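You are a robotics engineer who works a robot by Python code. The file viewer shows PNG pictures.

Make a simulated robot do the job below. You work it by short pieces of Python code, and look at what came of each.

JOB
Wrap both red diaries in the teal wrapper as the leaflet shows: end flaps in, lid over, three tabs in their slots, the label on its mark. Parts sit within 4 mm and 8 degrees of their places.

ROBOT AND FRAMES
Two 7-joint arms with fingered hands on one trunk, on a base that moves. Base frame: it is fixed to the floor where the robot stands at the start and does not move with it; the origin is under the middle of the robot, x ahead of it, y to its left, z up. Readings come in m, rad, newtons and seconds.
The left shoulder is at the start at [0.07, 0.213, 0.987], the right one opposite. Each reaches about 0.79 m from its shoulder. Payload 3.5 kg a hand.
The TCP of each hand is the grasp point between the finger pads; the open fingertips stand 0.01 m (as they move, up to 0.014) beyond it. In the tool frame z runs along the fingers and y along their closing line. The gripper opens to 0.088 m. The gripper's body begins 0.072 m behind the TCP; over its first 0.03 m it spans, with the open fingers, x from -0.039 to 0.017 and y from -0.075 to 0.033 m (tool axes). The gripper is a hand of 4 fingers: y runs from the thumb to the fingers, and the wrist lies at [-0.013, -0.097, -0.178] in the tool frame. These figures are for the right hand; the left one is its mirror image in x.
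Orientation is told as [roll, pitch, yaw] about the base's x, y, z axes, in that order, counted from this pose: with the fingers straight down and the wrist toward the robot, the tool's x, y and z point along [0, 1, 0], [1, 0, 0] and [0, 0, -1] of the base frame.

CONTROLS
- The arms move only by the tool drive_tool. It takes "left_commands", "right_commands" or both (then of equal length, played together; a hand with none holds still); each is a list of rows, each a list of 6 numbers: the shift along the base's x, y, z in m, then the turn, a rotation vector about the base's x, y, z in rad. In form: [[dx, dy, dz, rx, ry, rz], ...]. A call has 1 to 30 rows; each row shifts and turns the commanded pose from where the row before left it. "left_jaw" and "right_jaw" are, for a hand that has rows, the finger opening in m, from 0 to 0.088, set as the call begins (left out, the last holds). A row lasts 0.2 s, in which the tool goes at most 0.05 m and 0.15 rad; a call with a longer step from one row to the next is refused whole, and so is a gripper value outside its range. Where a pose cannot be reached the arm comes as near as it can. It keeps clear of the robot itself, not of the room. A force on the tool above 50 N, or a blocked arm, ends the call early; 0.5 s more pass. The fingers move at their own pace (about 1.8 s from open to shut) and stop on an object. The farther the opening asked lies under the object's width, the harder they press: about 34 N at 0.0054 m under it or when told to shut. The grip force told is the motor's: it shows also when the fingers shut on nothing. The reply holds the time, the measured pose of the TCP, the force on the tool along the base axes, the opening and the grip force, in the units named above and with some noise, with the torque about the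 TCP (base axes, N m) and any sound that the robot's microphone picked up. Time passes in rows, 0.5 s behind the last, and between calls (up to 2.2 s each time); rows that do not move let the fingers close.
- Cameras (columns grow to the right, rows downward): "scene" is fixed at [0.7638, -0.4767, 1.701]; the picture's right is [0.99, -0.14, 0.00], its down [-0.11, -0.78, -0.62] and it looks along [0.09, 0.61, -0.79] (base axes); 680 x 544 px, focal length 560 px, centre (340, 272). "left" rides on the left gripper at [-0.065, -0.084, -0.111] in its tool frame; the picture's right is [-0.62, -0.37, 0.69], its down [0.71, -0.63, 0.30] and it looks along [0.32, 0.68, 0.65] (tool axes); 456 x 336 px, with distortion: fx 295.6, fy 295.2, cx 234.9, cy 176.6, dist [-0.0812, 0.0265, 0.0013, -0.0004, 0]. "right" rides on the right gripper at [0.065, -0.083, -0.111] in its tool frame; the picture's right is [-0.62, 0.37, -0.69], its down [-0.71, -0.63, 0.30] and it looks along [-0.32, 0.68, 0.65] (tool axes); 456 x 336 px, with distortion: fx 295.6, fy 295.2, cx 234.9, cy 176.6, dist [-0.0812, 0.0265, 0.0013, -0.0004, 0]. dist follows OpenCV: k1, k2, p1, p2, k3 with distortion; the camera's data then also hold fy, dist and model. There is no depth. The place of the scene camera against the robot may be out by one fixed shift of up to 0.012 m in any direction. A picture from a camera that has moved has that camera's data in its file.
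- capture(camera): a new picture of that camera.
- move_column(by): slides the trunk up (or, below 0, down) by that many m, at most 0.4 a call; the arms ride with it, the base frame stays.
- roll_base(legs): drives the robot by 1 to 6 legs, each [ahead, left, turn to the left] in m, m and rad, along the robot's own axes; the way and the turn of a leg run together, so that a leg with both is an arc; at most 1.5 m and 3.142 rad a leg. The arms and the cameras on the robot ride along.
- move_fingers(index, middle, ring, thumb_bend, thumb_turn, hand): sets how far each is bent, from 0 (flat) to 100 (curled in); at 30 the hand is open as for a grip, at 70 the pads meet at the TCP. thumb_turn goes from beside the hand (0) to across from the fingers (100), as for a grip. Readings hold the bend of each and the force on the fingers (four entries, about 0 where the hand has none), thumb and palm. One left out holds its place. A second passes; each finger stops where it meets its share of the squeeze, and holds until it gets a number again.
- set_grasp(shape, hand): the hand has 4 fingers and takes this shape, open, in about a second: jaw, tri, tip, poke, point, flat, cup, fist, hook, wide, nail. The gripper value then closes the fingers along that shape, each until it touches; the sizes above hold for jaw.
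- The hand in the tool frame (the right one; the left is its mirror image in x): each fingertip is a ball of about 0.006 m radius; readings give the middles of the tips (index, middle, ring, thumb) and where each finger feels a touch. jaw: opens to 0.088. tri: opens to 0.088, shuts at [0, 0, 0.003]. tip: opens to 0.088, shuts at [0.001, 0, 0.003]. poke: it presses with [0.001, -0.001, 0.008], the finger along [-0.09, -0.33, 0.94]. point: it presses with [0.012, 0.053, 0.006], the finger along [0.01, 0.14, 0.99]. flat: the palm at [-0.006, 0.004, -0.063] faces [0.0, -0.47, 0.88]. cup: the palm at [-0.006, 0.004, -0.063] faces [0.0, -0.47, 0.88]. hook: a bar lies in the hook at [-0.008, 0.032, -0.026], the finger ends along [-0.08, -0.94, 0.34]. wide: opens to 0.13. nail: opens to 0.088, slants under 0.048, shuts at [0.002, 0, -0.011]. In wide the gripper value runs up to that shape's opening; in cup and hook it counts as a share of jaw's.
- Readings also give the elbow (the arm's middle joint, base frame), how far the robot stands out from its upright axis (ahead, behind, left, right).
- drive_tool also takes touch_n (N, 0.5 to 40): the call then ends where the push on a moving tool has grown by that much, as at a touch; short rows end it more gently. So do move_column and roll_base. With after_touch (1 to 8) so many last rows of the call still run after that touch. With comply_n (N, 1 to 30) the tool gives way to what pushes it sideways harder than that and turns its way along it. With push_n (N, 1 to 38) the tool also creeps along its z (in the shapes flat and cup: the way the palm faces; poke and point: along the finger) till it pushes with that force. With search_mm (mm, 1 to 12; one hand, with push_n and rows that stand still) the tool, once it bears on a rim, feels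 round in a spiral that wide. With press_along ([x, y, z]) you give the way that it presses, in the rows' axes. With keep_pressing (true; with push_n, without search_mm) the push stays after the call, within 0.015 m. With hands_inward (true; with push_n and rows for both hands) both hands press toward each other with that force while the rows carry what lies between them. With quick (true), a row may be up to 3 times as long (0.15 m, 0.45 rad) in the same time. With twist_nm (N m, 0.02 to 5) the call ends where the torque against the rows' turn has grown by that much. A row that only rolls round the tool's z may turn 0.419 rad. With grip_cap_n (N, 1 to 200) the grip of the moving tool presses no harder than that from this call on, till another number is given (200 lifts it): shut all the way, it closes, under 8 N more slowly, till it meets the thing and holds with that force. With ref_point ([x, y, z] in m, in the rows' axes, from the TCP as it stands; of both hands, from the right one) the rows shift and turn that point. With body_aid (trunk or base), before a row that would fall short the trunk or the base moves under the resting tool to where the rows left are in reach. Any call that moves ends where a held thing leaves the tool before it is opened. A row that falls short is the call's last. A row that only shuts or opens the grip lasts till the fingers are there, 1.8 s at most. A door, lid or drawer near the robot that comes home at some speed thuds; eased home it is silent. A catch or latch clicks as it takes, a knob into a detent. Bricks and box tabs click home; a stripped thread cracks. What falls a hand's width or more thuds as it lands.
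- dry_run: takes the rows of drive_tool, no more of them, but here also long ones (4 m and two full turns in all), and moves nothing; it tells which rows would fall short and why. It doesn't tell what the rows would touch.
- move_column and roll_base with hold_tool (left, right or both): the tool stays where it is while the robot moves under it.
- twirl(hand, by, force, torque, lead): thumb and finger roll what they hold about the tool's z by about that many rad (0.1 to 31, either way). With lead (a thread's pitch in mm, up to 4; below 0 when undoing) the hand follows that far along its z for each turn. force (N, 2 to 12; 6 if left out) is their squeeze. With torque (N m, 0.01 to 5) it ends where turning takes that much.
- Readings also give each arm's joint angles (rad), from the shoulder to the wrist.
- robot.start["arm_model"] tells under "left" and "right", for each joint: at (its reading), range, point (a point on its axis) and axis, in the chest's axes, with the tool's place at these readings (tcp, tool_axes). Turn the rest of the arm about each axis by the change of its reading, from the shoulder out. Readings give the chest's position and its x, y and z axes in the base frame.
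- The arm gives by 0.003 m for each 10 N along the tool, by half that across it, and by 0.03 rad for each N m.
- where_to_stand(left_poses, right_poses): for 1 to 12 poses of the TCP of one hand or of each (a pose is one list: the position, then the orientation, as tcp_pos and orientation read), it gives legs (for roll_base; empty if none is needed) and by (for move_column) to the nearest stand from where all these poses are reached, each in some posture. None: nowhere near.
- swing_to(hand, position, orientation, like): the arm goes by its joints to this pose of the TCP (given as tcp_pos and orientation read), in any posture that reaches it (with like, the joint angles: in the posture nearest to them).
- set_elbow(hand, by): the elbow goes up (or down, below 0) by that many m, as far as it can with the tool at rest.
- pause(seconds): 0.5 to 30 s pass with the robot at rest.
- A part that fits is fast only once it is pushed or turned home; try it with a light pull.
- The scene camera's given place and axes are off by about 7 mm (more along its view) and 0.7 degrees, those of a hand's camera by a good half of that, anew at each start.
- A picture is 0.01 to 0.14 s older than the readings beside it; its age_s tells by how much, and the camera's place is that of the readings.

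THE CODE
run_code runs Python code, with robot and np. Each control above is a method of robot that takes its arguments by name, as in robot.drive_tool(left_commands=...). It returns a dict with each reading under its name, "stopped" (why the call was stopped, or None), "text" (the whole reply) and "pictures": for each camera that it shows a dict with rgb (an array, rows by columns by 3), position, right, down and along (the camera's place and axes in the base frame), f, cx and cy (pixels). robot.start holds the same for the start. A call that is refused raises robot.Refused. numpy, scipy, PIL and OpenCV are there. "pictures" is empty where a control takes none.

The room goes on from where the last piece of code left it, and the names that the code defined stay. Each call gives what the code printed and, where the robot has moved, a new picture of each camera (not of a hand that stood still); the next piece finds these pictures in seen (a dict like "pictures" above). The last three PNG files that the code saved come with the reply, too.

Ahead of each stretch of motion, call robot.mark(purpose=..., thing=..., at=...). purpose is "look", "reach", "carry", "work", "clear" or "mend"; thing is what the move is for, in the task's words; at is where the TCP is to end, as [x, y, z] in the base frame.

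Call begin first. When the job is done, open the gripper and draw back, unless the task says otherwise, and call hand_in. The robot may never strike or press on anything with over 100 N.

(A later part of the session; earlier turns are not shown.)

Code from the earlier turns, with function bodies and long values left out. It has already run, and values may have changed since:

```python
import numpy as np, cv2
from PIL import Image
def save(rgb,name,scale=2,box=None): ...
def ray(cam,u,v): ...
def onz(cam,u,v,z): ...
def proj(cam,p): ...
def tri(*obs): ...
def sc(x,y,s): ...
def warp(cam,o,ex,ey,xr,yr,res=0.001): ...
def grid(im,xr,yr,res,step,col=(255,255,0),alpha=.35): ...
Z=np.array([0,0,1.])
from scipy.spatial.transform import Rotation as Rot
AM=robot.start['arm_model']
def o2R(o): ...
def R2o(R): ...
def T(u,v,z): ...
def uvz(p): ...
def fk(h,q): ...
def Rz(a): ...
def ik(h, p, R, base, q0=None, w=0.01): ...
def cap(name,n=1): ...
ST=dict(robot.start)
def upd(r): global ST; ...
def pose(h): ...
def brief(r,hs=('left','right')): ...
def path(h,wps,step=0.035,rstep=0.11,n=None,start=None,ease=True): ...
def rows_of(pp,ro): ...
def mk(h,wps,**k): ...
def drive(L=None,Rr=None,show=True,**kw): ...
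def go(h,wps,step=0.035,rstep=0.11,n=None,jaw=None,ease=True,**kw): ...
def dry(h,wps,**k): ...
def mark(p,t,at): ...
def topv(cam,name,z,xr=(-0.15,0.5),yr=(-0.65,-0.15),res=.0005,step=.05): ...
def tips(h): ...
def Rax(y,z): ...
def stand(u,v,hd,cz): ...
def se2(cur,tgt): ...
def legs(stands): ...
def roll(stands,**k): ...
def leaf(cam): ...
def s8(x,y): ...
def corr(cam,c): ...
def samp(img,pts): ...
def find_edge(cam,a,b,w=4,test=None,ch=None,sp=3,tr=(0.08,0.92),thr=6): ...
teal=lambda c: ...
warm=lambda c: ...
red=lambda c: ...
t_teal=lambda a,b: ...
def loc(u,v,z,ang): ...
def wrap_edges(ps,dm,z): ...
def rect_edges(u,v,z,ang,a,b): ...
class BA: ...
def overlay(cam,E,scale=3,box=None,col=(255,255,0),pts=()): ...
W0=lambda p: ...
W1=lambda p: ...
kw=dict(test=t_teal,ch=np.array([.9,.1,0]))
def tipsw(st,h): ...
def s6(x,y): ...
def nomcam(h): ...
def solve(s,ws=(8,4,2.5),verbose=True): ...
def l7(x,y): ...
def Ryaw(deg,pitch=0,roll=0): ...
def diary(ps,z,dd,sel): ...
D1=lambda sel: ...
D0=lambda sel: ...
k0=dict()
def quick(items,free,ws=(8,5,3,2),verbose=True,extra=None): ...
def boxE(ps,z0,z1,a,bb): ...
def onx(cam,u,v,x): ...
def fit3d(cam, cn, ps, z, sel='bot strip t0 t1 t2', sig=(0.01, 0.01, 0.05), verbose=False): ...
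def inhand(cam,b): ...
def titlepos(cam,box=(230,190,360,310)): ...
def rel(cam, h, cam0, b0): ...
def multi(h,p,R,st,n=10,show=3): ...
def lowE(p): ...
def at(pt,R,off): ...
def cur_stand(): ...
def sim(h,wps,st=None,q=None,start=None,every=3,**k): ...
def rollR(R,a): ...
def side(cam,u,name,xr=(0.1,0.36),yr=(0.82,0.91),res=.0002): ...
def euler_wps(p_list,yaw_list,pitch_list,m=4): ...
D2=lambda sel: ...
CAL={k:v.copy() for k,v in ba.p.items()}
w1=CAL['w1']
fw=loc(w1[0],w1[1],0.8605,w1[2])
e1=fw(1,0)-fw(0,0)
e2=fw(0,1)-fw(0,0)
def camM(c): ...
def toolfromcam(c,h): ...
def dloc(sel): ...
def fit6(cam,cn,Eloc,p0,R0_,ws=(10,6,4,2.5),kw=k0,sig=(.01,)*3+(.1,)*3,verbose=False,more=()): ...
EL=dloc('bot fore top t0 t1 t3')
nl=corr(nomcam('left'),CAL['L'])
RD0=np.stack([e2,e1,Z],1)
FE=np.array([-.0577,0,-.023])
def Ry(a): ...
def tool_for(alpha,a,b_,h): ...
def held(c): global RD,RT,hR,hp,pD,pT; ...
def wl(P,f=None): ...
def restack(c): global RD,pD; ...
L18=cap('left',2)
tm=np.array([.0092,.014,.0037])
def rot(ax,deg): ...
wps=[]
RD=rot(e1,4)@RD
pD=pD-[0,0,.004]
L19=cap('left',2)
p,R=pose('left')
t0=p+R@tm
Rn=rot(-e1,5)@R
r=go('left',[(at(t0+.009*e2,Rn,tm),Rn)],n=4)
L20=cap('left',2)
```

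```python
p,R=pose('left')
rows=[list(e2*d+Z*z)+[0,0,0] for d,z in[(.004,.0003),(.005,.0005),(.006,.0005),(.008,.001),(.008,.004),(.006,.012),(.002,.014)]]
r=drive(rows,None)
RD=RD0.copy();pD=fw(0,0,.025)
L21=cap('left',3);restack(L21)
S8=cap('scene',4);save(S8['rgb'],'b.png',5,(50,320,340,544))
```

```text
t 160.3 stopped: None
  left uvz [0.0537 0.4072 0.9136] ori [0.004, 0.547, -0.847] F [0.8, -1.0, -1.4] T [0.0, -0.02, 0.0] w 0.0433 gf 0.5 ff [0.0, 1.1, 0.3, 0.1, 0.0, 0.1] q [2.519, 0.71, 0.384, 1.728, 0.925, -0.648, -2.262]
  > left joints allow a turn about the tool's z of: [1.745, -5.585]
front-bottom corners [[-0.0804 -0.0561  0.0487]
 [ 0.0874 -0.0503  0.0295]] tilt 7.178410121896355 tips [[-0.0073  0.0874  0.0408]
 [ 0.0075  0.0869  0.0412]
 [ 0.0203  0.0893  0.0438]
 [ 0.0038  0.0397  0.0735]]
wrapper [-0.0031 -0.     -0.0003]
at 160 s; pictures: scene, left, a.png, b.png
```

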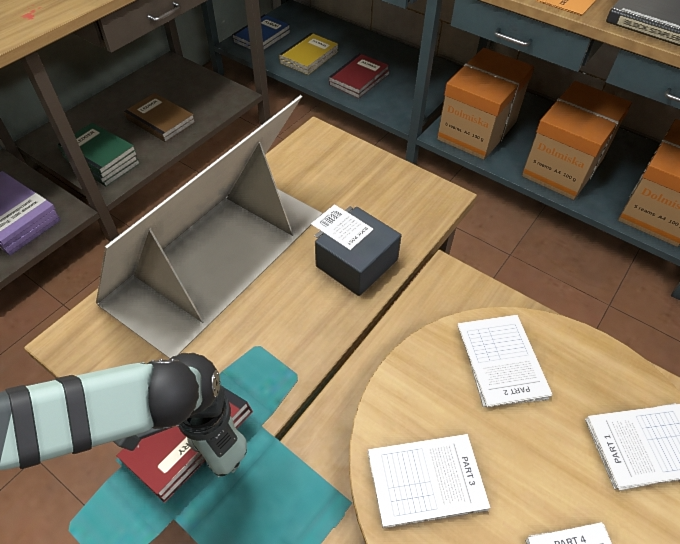

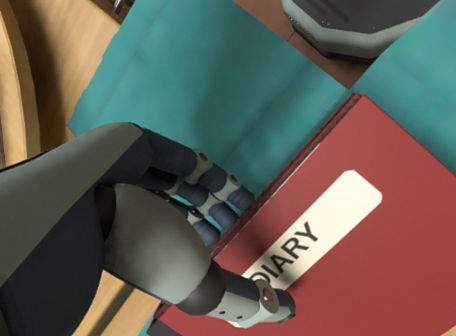

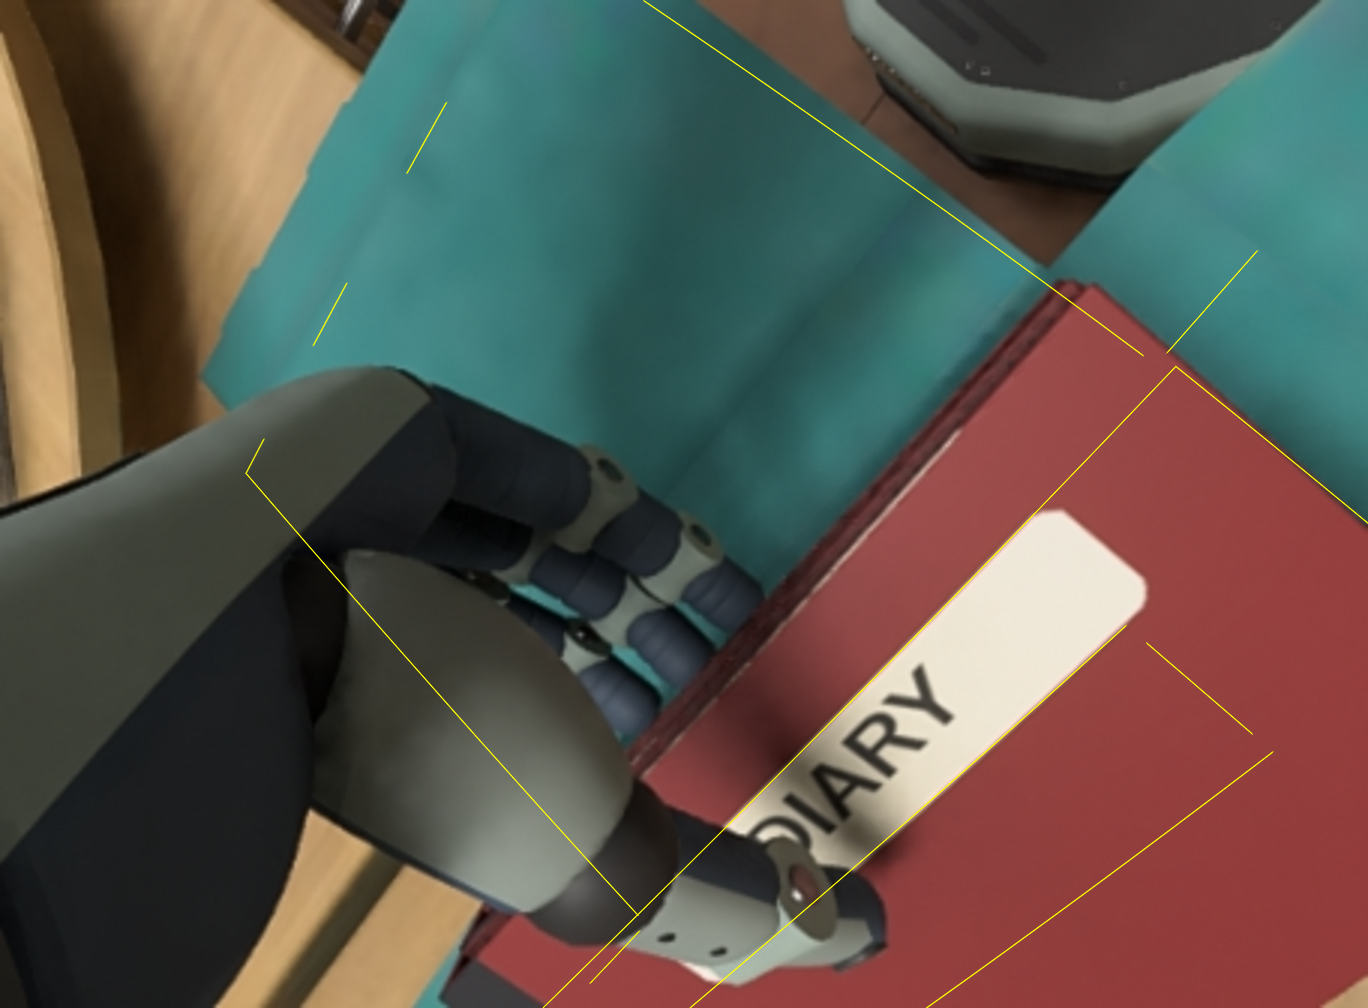

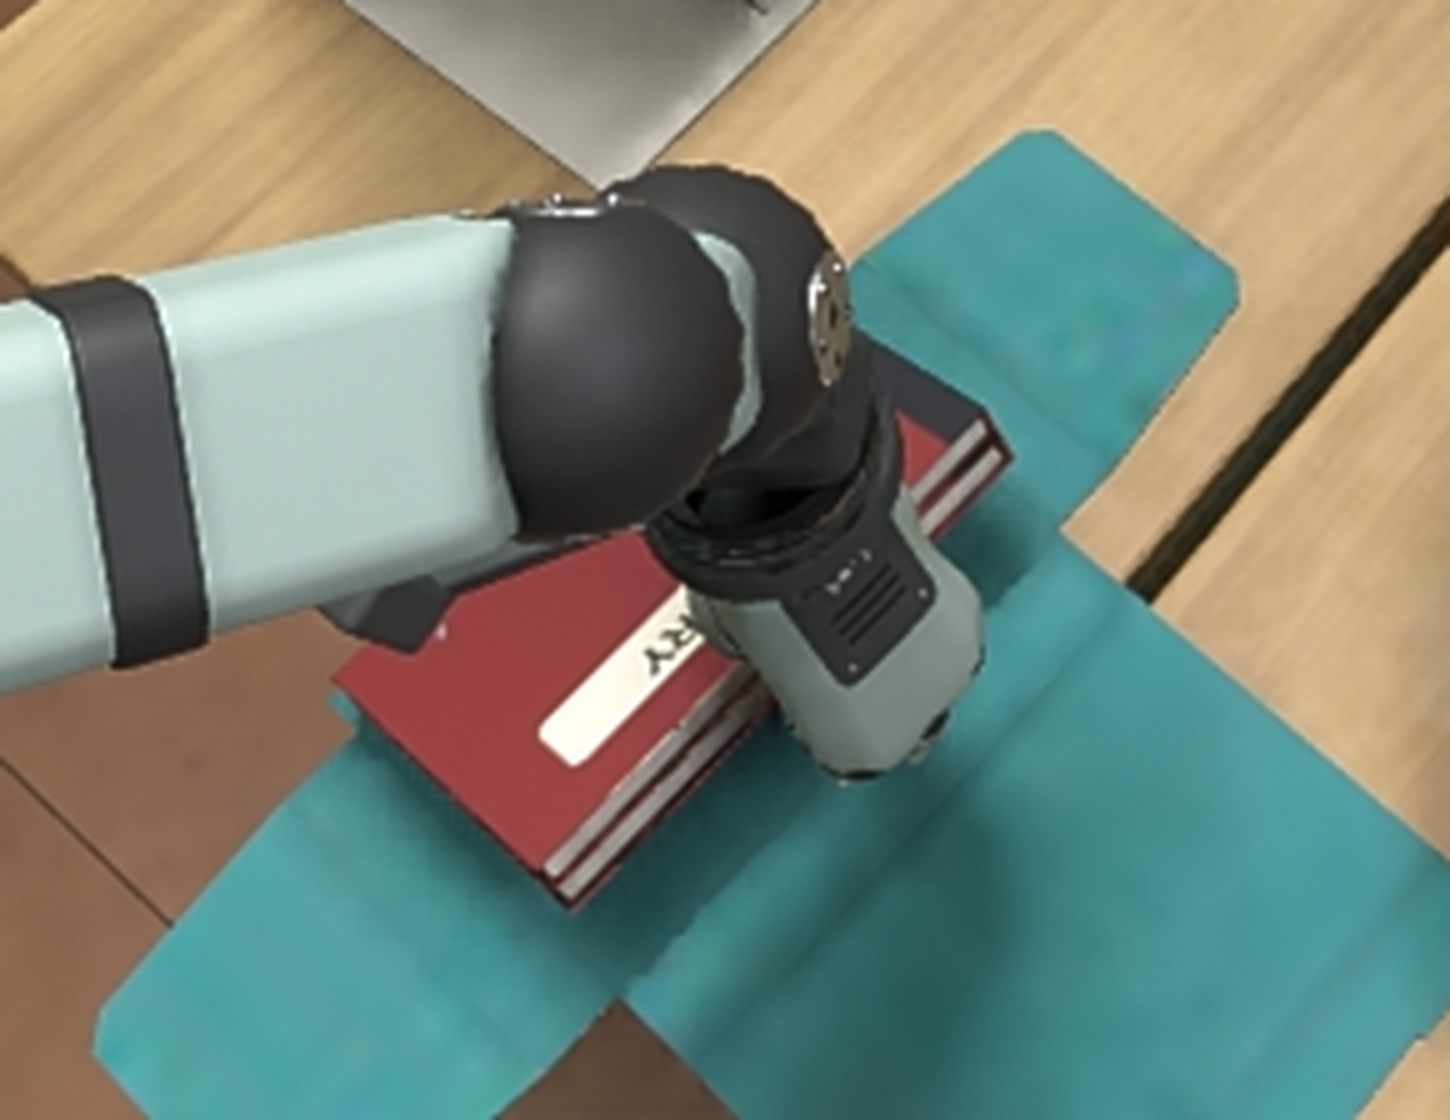

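```python
print('DIP',onx(nl,*sc(700,540,3),-.0115),'PIP',onx(nl,*sc(605,470,3),-.012),ST['left_fingertips'],ST['left_bend'])
bw=quick([(L21,'L',W1,kw)],dict(w1=(w1+[0,.027,0],[.01,.01,.05])),ws=(14,8,4,2.5));wL=bw.p['w1']
bs=quick([(S8,'S',W1,kw)],dict(w1=(w1+[0,.027,0],[.01,.01,.05])),ws=(8,4,2.5));wS=bs.p['w1']
RD=RD0@Ry(-np.radians(22));pD=fw(0,-.03,.002)-RD@FE
pD,RD,b=fit6(L21,'L',dloc('fore top t0 t1 t3 strip'),pD,RD,ws=(20,14,8,4,2.5))
fL=loc(wL[0],wL[1],.8605,wL[2])
CO=np.array([[-.0577,-.0845,-.022],[-.0577,.0845,-.022],[.056,-.0845,-.022],[.056,.0845,-.022]])
print(wl(CO@RD.T+pD,fL),np.degrees(np.arcsin(RD[2,0])),wl(tips('left'),fL))
Image.fromarray(overlay(corr(L21,CAL['L']),list(b.items[0][2]({**CAL,**b.p}))+W1({**CAL,'w1':wL}),3)).save('a.png')
```

```text
DIP [-0.0115  0.0217 -0.0078] PIP [-0.012   0.0311 -0.0266] [[-0.0051, 0.017, 0.004], [0.0096, 0.0157, 0.0044], [0.0225, 0.0158, 0.0014], [0.0034, -0.0412, 0.0012]] [58.0, 60.0, 62.0, 40.0, 100.0]
[(39, 0.1)]
w1 [ 0.0561  0.3642 -0.0495] +- [0.0005 0.0003 0.0033]
[(73, 0.18)]
w1 [ 0.0573  0.3657 -0.0503] +- [0.0004 0.0004 0.0027]
[[-0.0843 -0.0561  0.0017]
 [ 0.0847 -0.0571  0.0017]
 [-0.0837  0.049   0.0451]
 [ 0.0853  0.048   0.0451]] 22.446511302626703 [[-0.0055  0.0555  0.0408]
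 [ 0.0092  0.0544  0.0412]
 [ 0.0221  0.0562  0.0438]
 [ 0.0035  0.0074  0.0735]]
at 160 s; pictures: a.png
```

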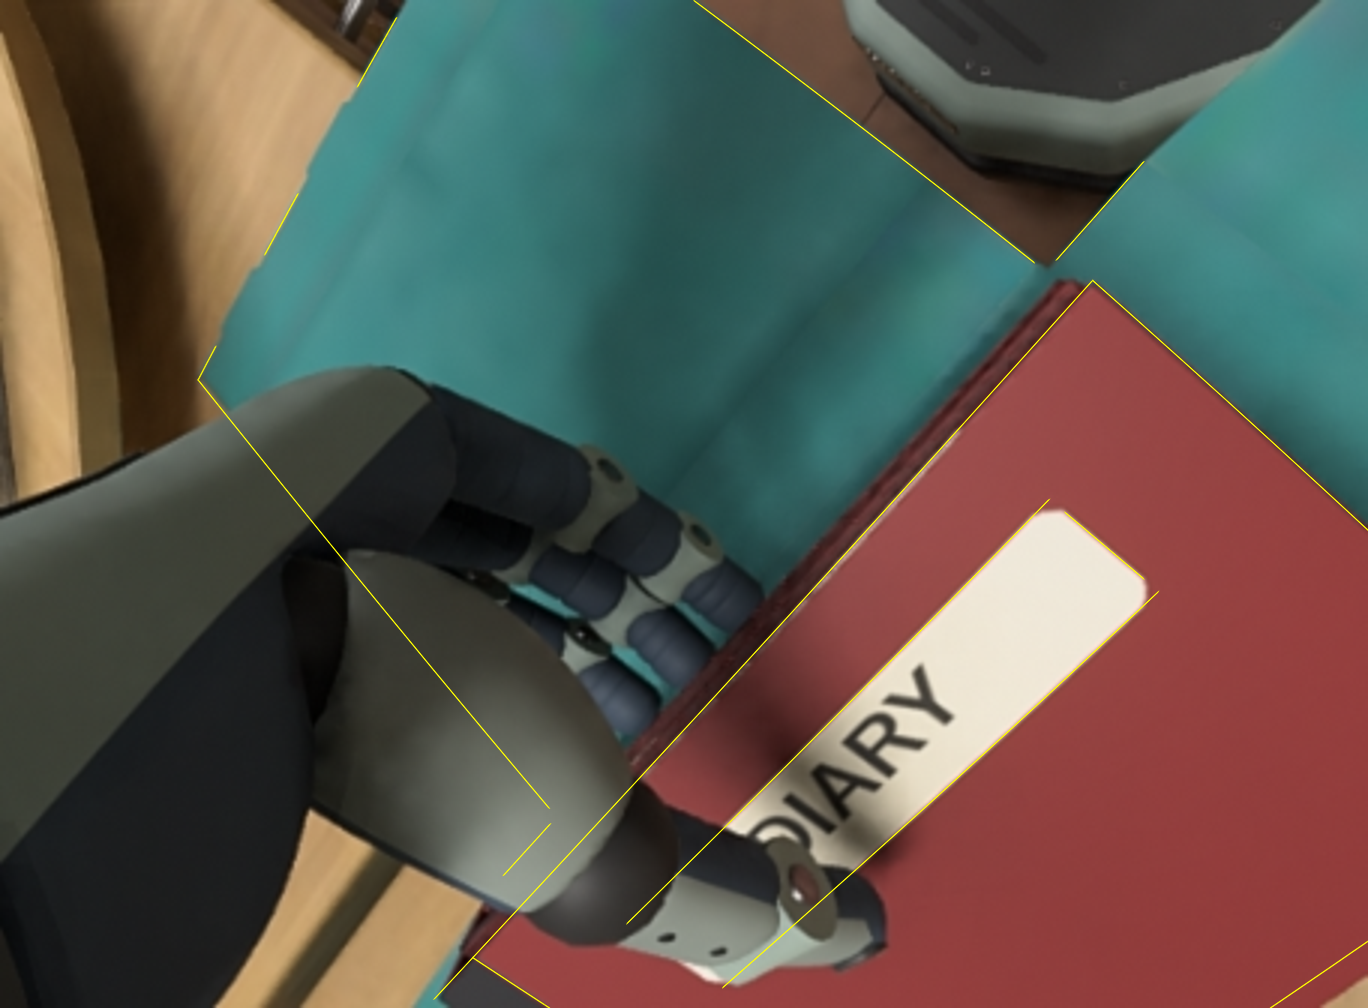

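```python
mark('mend','red diaries',T(0.055,0.39,0.875))
g1=fL(1,0)-fL(0,0);g2=fL(0,1)-fL(0,0)
p,R=pose('left');tm=np.array([.0096,.0157,.0044]);t0=p+R@tm
wps=[(at(t0+(.0055-.012)*g2-.015*Z,R,tm),R),(at(t0+(.0096-.030)*g2-.0298*Z,R,tm),R)]
r=go('left',wps,step=.006)
L22=cap('left',2)
bw=quick([(L22,'L',W1,kw)],dict(w1=(wL-[0,.028,0],[.01,.01,.05])),ws=(14,8,4,2.5));wL=bw.p['w1'];fL=loc(wL[0],wL[1],.8605,wL[2])
RD=Rz(wL[2]-w1[2])@RD0@Ry(-np.radians(6));pD=fL(0,-.057,.002)-RD@FE
pD,RD,b=fit6(L22,'L',dloc('fore top t0 t1 t3 strip'),pD,RD,ws=(20,14,8,4,2.5))
print(wl(CO@RD.T+pD,fL),np.degrees(np.arcsin(RD[2,0])),wl(tips('left'),fL))
Image.fromarray(overlay(corr(L22,CAL['L']),list(b.items[0][2]({**CAL,**b.p}))+W1({**CAL,'w1':wL}),3)).save('a.png')
```

```text
t 162.3 stopped: None
  left uvz [0.0564 0.3932 0.8906] ori [0.014, 0.543, -0.845] F [4.5, -4.1, 10.9] T [0.01, -0.05, -0.04] w 0.0425 gf 5.9 ff [0.0, 12.2, 0.0, 0.0, 0.1, 0.0] q [2.477, 0.742, 0.346, 1.707, 0.88, -0.609, -2.3]
  > left joints allow a turn about the tool's z of: [1.745, -5.585]
[(51, 0.1)]
w1 [ 0.0577  0.3405 -0.0253] +- [0.0003 0.0002 0.0018]
[[-0.0848 -0.0622  0.0054]
 [ 0.0841 -0.0643  0.0089]
 [-0.0833  0.0513 -0.0013]
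 [ 0.0856  0.0492  0.0022]] -3.3814475057514213 [[-0.0053  0.0644  0.0181]
 [ 0.0081  0.0573  0.0291]
 [ 0.0225  0.0647  0.0221]
 [ 0.0046  0.017   0.0504]]
at 162 s; pictures: scene, left, a.png
```

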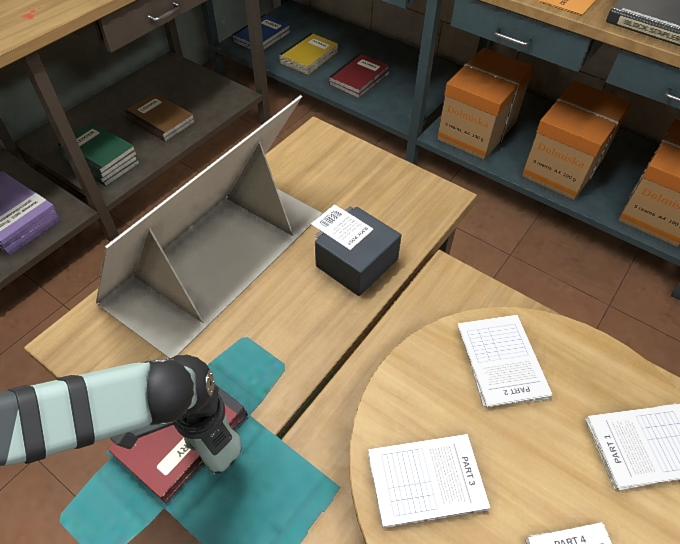

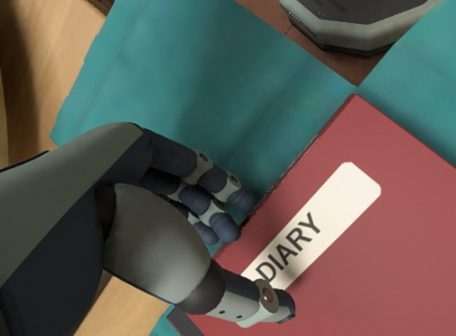

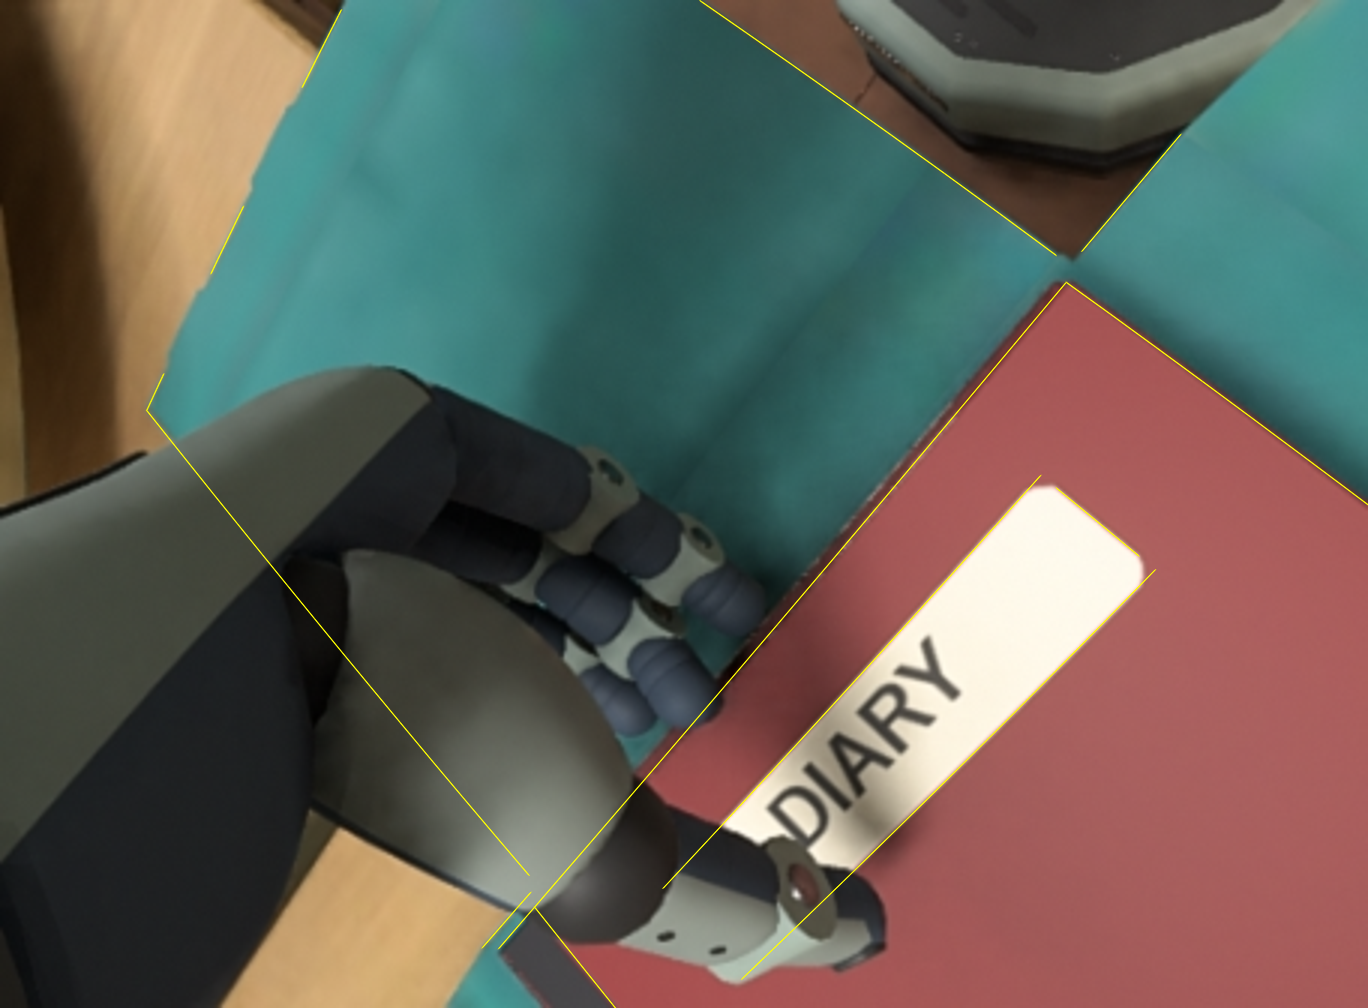

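```python
mark('clear','red diaries',T(0.056,0.40,0.94))
rows=[list(e2*d+Z*z)+[0,0,0] for d,z in[(.003,.005),(.003,.008),(.002,.015),(0,.02),(0,.01)]]
r=drive(rows,None)
def state(c,cn,wg,dg=None,sel='fore top t0 t1 t3 strip bot',name='a.png',box=None,scale=3,Wf=None):
    Wf=Wf or W1
    dg=np.array([0,0,0.]) if dg is None else dg
    def fd(p):
        f=loc(p['w1'][0],p['w1'][1],p['zw'][0],p['w1'][2]);cc=uvz(f(p['d'][0],p['d'][1]))
        return diary([cc[0],cc[1],p['w1'][2]-np.pi/2+p['d'][2]],p['zw'][0]+p['h'][0],p['dd'],sel)
    b=quick([(c,cn,Wf,kw),(c,cn,fd,k0)],dict(w1=(wg,[.01,.01,.05]),d=(dg,[.01,.01,.05]),h=([.0235],[.0005]),zw=([.861],[.002])),ws=(12,8,4,2.5))
    if name: Image.fromarray(b.draw([0,1],scale,box)).save(name)
    return b
L23=cap('left',3);b=state(L23,'L',wL,np.array([0,-.004,0]))
S9=cap('scene',4);save(S9['rgb'],'b.png',5,(50,320,340,544))
```

```text
t 164.4 stopped: None
  left uvz [0.0551 0.3939 0.9415] ori [0.006, 0.546, -0.849] F [1.0, 0.3, -0.6] T [0.0, 0.02, -0.01] w 0.0438 gf 0.1 ff [0.1, 0.1, 0.1, 0.1, 0.1, 0.0] q [2.578, 0.702, 0.36, 1.681, 0.981, -0.721, -2.332]
  > left joints allow a turn about the tool's z of: [1.745, -5.585]
[(47, 0.16), (100, 0.15)]
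w1 [ 0.0562  0.3405 -0.0148] +- [0.0006 0.0005 0.0044]
d [ 0.0018 -0.0029  0.0009] +- [0.0007 0.0005 0.0055]
h [0.0236] +- [0.0004]
zw [0.8613] +- [0.0005]
at 164 s; pictures: scene, left, a.png, b.png
```

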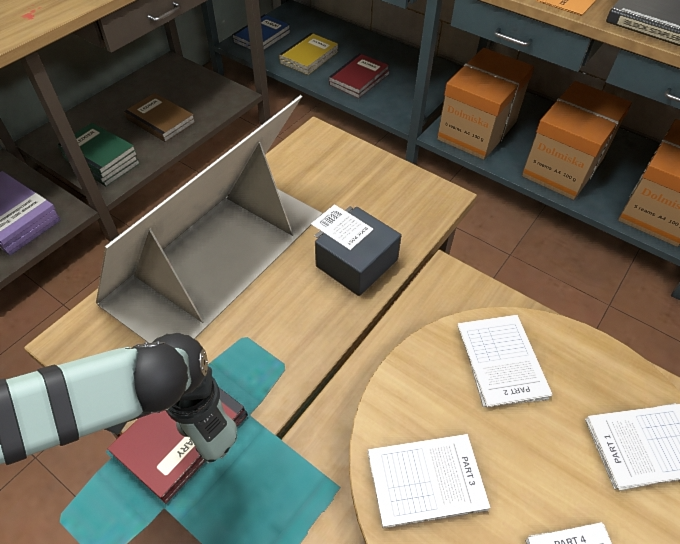

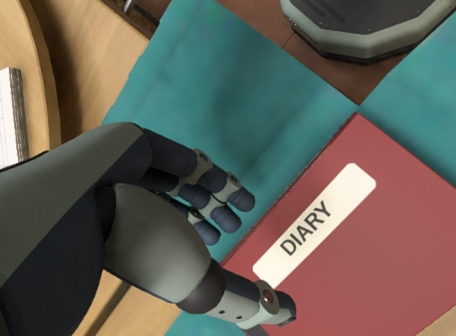

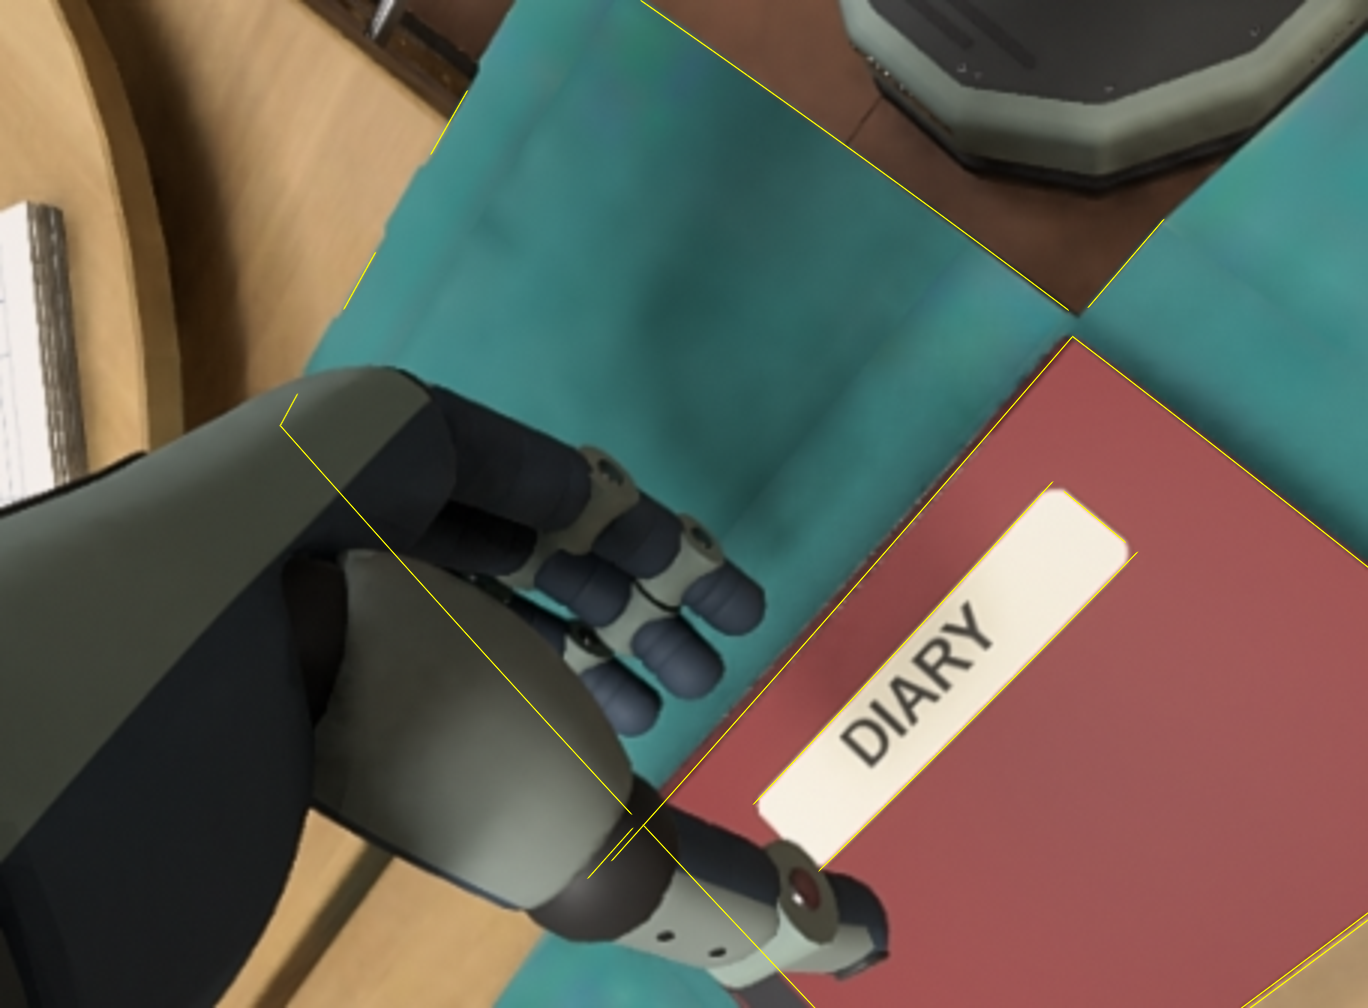

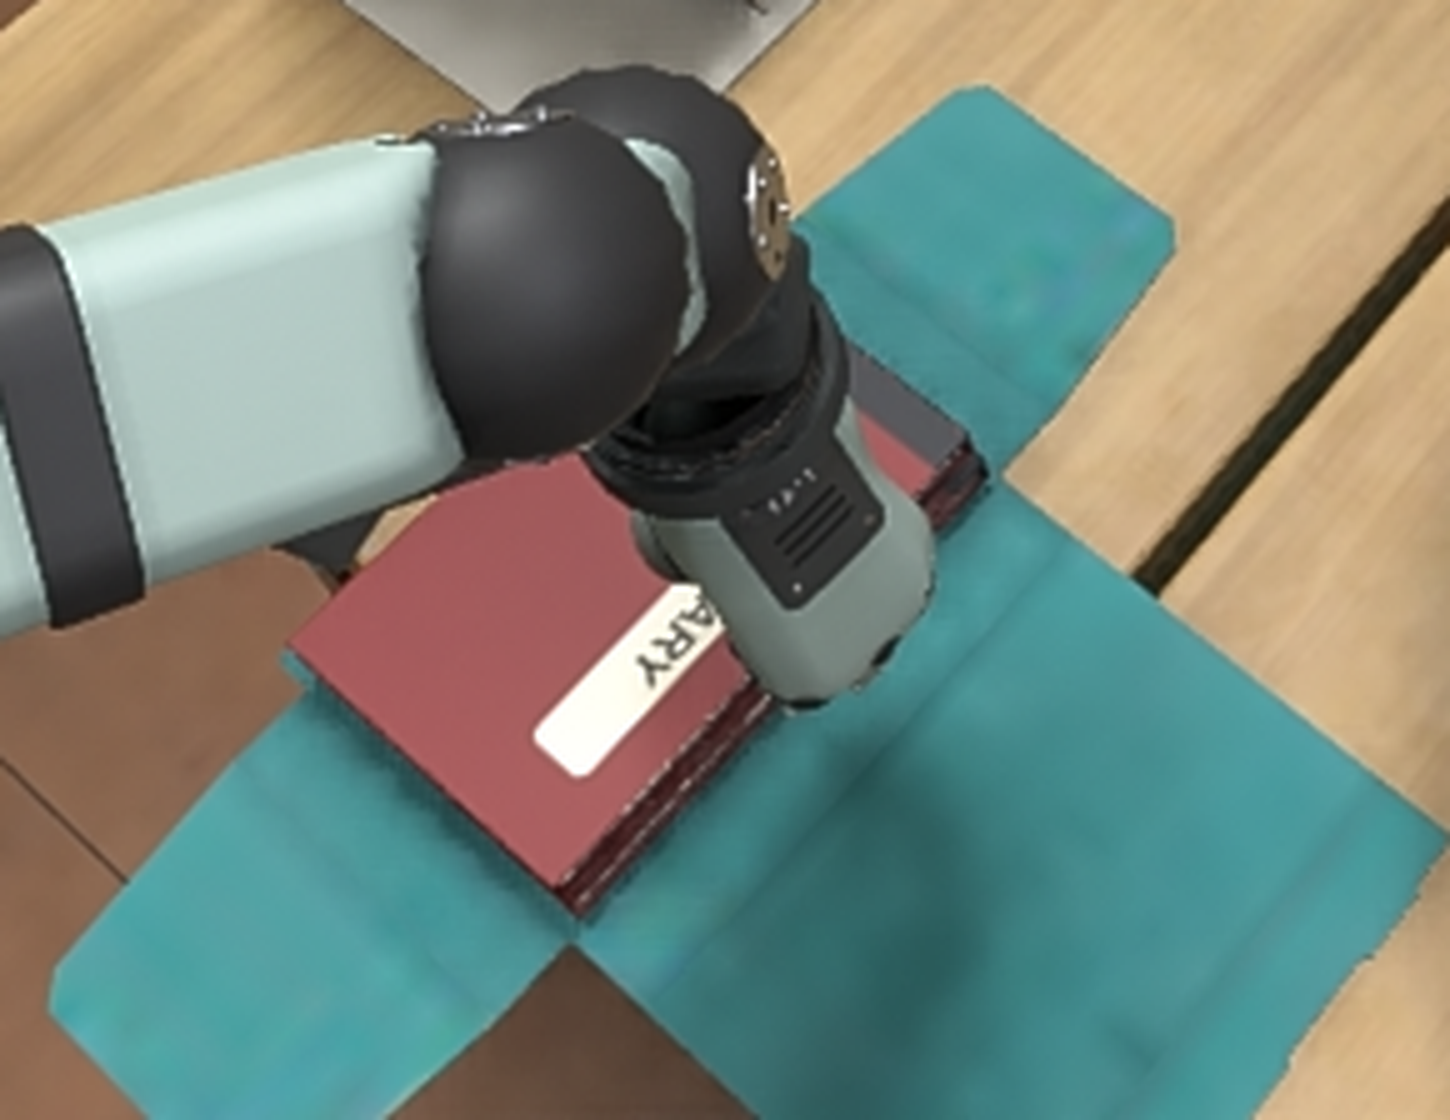

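```python
wc=b.p['w1'].copy();fc_=loc(wc[0],wc[1],.861,wc[2])
FT=dict(left=np.array([.0092,.0885,-.014]),right=np.array([-.0092,.0885,-.014]))
def test(h,tip,R,off,sts):
    out=[]
    for s in sts:
        q,e,er,pts=ik(h,at(tip,R,off),R,stand(*s),np.array(AM[h]['at'])*[.85,1,1,1,.6,1,1]);rg=np.array(AM[h]['range'])
        out.append('%s q%s e%.3f/%.2f j6%s'%(s,q.round(1),e,er,uvz(pts[5]).round(2)))
    print('\n'.join('    '+o for o in out))
sts=[(-0.42,0.33,45,1.086),(-0.46,0.33,45,1.086),(-0.46,0.33,45,1.0)]
print('L push');test('left',fc_(0,-.068,.008),Ryaw(-45),[.009,.05,.003],sts)
for y in(-45,-20):
    print('L near flap',y);test('left',fc_(-.17,-.035,-.015),Ryaw(y),FT['left'],sts)
    print('L near flap top',y);test('left',fc_(-.1,-.03,.09),Ryaw(y),FT['left'],sts)
print('R far flap');test('right',fc_(.2,0,.008),Ryaw(45,.5),[-.009,.015,.004],sts)
print('R far flap yaw');test('right',fc_(.2,0,.008),Ryaw(65,.5),[-.009,.015,.004],sts)
print('R hold');test('right',fc_(.03,.09,.005),Ryaw(100),FT['right'],sts)
print('R lid');test('right',fc_(-.07,.225,-.015),Ryaw(120),FT['right'],sts)
p,R=pose('left');print('L now');test('left',p,R,[0,0,0],sts)
```

```text
L push
    (-0.42, 0.33, 45, 1.086) q[ 2.2  0.6  0.6  1.8  0.2 -0.6 -1.7] e0.000/0.00 j6[0.06 0.13 1.05]
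    (-0.46, 0.33, 45, 1.086) q[ 2.1  0.5  0.6  1.6  0.1 -0.7 -1.7] e0.000/0.00 j6[0.06 0.13 1.05]
    (-0.46, 0.33, 45, 1.0) q[ 2.3  0.5  0.6  1.6  0.2 -0.8 -1.6] e0.000/0.00 j6[0.06 0.13 1.05]
L near flap -45
    (-0.42, 0.33, 45, 1.086) q[ 2.2  0.9  0.7  2.4  0.4 -0.1 -1.8] e0.000/0.00 j6[-0.11  0.12  1.01]
    (-0.46, 0.33, 45, 1.086) q[ 2.2  0.9  0.7  2.3  0.4 -0.2 -1.8] e0.000/0.00 j6[-0.11  0.12  1.01]
    (-0.46, 0.33, 45, 1.0) q[ 2.4  0.9  0.8  2.3  0.5 -0.4 -1.6] e0.000/0.00 j6[-0.11  0.12  1.01]
L near flap top -45
    (-0.42, 0.33, 45, 1.086) q[ 2.4  0.8  0.8  2.2  0.5 -0.5 -1.6] e0.000/0.00 j6[-0.04  0.12  1.11]
    (-0.46, 0.33, 45, 1.086) q[ 2.4  0.7  0.7  2.1  0.4 -0.6 -1.6] e0.000/0.00 j6[-0.04  0.12  1.11]
    (-0.46, 0.33, 45, 1.0) q[ 2.6  0.7  0.8  2.   0.4 -0.8 -1.5] e0.000/0.00 j6[-0.04  0.12  1.11]
L near flap -20
    (-0.42, 0.33, 45, 1.086) q[ 0.8  0.9  2.5  2.5  1.4  0.  -1.4] e0.013/0.25 j6[-0.13  0.13  1.  ]
    (-0.46, 0.33, 45, 1.086) q[ 0.8  0.9  2.4  2.5  1.4  0.2 -1.4] e0.005/0.10 j6[-0.16  0.13  1.01]
    (-0.46, 0.33, 45, 1.0) q[ 1.3  0.9  2.3  2.5  1.4 -0.2 -1.1] e0.007/0.15 j6[-0.15  0.14  1.01]
L near flap top -20
    (-0.42, 0.33, 45, 1.086) q[ 2.3  1.   1.1  2.5  0.8 -0.1 -1.1] e0.001/0.02 j6[-0.11  0.14  1.12]
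    (-0.46, 0.33, 45, 1.086) q[ 2.4  0.8  0.9  2.4  0.5 -0.2 -1.1] e0.000/0.00 j6[-0.12  0.14  1.11]
    (-0.46, 0.33, 45, 1.0) q[ 2.6  0.8  0.9  2.3  0.6 -0.4 -1. ] e0.000/0.00 j6[-0.12  0.14  1.11]
R far flap
    (-0.42, 0.33, 45, 1.086) q[ 1.7 -0.3 -0.   0.2  0.  -1.2  0.3] e0.007/0.15 j6[0.21 0.36 1.08]
    (-0.46, 0.33, 45, 1.086) q[ 1.6 -0.3 -0.   0.2  0.  -1.   0.3] e0.016/0.30 j6[0.17 0.37 1.07]
    (-0.46, 0.33, 45, 1.0) q[ 1.8 -0.3  0.   0.2  0.  -1.1  0.3] e0.016/0.32 j6[0.17 0.37 1.07]
R far flap yaw
    (-0.42, 0.33, 45, 1.086) q[ 1.7 -0.3  0.   0.2  0.  -1.2 -0. ] e0.007/0.15 j6[0.21 0.36 1.08]
    (-0.46, 0.33, 45, 1.086) q[ 1.6 -0.3  0.   0.2  0.  -1.  -0. ] e0.016/0.30 j6[0.17 0.37 1.07]
    (-0.46, 0.33, 45, 1.0) q[ 1.8 -0.3  0.1  0.2  0.  -1.1 -0. ] e0.016/0.32 j6[0.17 0.37 1.07]
R hold
    (-0.42, 0.33, 45, 1.086) q[ 2.4  0.7  0.3  2.1  0.1 -0.1 -1.3] e0.000/0.00 j6[-0.02  0.58  1.03]
    (-0.46, 0.33, 45, 1.086) q[ 2.3  0.6  0.3  1.9  0.  -0.2 -1.3] e0.000/0.00 j6[-0.02  0.58  1.03]
    (-0.46, 0.33, 45, 1.0) q[ 2.6  0.6  0.3  2.   0.1 -0.4 -1.2] e0.000/0.00 j6[-0.02  0.58  1.03]
R lid
    (-0.42, 0.33, 45, 1.086) q[ 2.7  0.9 -0.3  2.  -0.1 -0.6 -2. ] e0.000/0.00 j6[-0.06  0.74  1.01]
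    (-0.46, 0.33, 45, 1.086) q[ 2.5  0.8 -0.2  1.9 -0.1 -0.6 -1.9] e0.000/0.00 j6[-0.06  0.74  1.01]
    (-0.46, 0.33, 45, 1.0) q[ 2.8  0.8 -0.2  1.9 -0.  -0.8 -1.8] e0.000/0.00 j6[-0.06  0.74  1.01]
L now
    (-0.42, 0.33, 45, 1.086) q[ 2.3 -0.3  0.6  1.2  0.3 -1.  -1.2] e0.000/0.00 j6[0.07 0.4  1.14]
    (-0.46, 0.33, 45, 1.086) q[ 2.2 -0.4  0.6  1.   0.4 -1.1 -1.4] e0.000/0.00 j6[0.07 0.4  1.14]
    (-0.46, 0.33, 45, 1.0) q[ 2.3 -0.4  0.5  0.9 -0.  -1.3 -1. ] e0.000/0.01 j6[0.07 0.4  1.14]
at 164 s; pictures: none, as the robot has not moved
```

```python
mark('reach','red diaries',T(0.05,0.22,0.88))
r=roll([(-0.44,0.33,45)])
S10=cap('scene',4);b=state(S10,'S',wc,np.array([.001,-.003,0]),sel='fore spine t0 t1 t2 t3 strip bot',box=(50,320,340,544),scale=5)
```

```text
[[-0.032  0.381  0.124]]
t 167.0 stopped: None
  left uvz [ 0.0021 -0.0428  0.9396] ori [0.004, 0.548, -0.723] F [-0.5, 0.3, -0.4] T [-0.01, 0.0, 0.03] w 0.0438 gf 0.1 ff [0.0, 0.1, 0.0, 0.0, 0.0, 0.0] q [2.576, 0.7, 0.361, 1.681, 0.979, -0.721, -2.332]
  right uvz [-0.0728  0.5741  1.1009] ori [-0.004, 0.003, 0.785] F [0.7, -0.3, -0.8] T [-0.03, 0.01, 0.02] w 0.0807 gf 0.1 ff [0.1, 0.0, 0.0, 0.1, 0.1, 0.0] q [2.96, 0.963, 1.108, 2.307, 1.431, -0.41, -0.297]
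base uv [-0.4456  0.3338] 45.034482697282705 [0.51, 0.265, 0.469, 0.512] [0.2267, -0.4634, 1.0854]
[(80, 0.2), (147, 0.22)]
w1 [ 0.0576  0.3423 -0.0228] +- [0.0005 0.0005 0.0027]
d [ 0.0019 -0.0051  0.0103] +- [0.0005 0.0005 0.0059]
h [0.0239] +- [0.0005]
zw [0.8619] +- [0.0011]
at 167 s; pictures: scene, right, left, a.png
```

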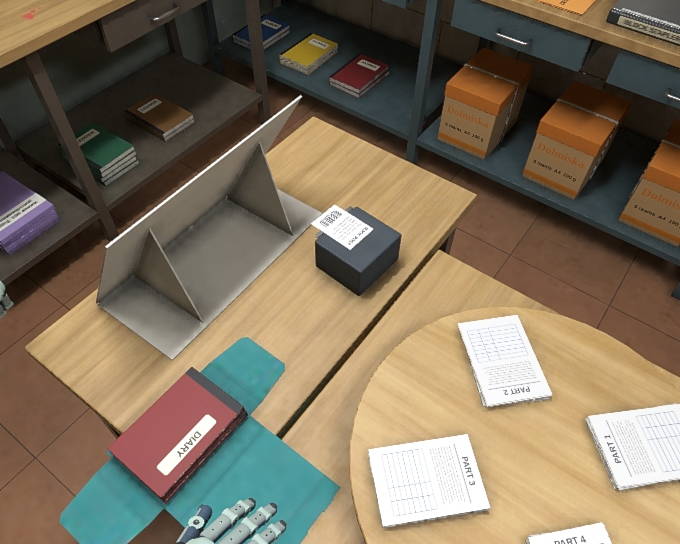

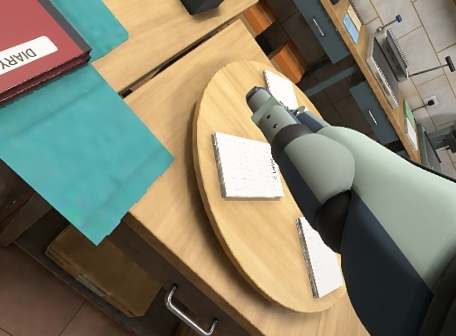

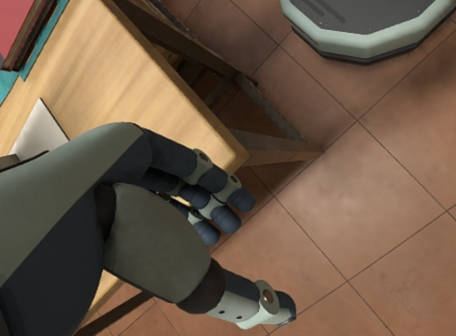

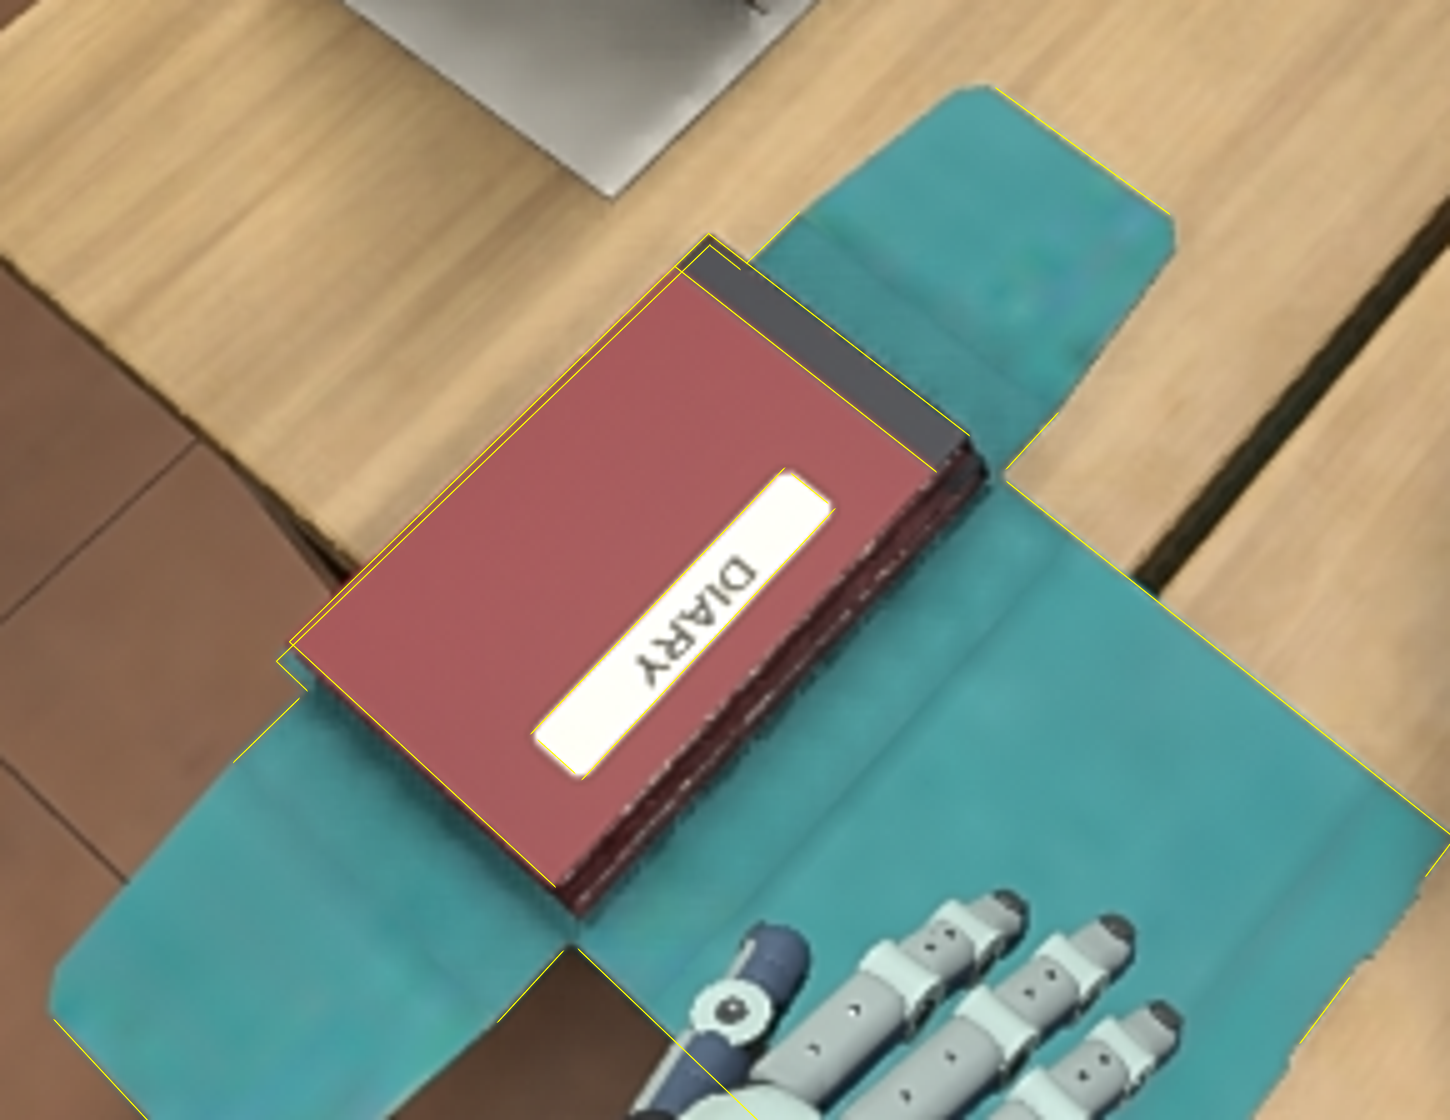

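```python
import inspect
s=cap('scene',3); l=cap('left',3); r_=cap('right',2)
save(s['rgb'],'s.png',2); save(l['rgb'],'l.png',2); save(r_['rgb'],'r.png',2)
```

```text
at 167 s; pictures: s.png, l.png, r.png
```

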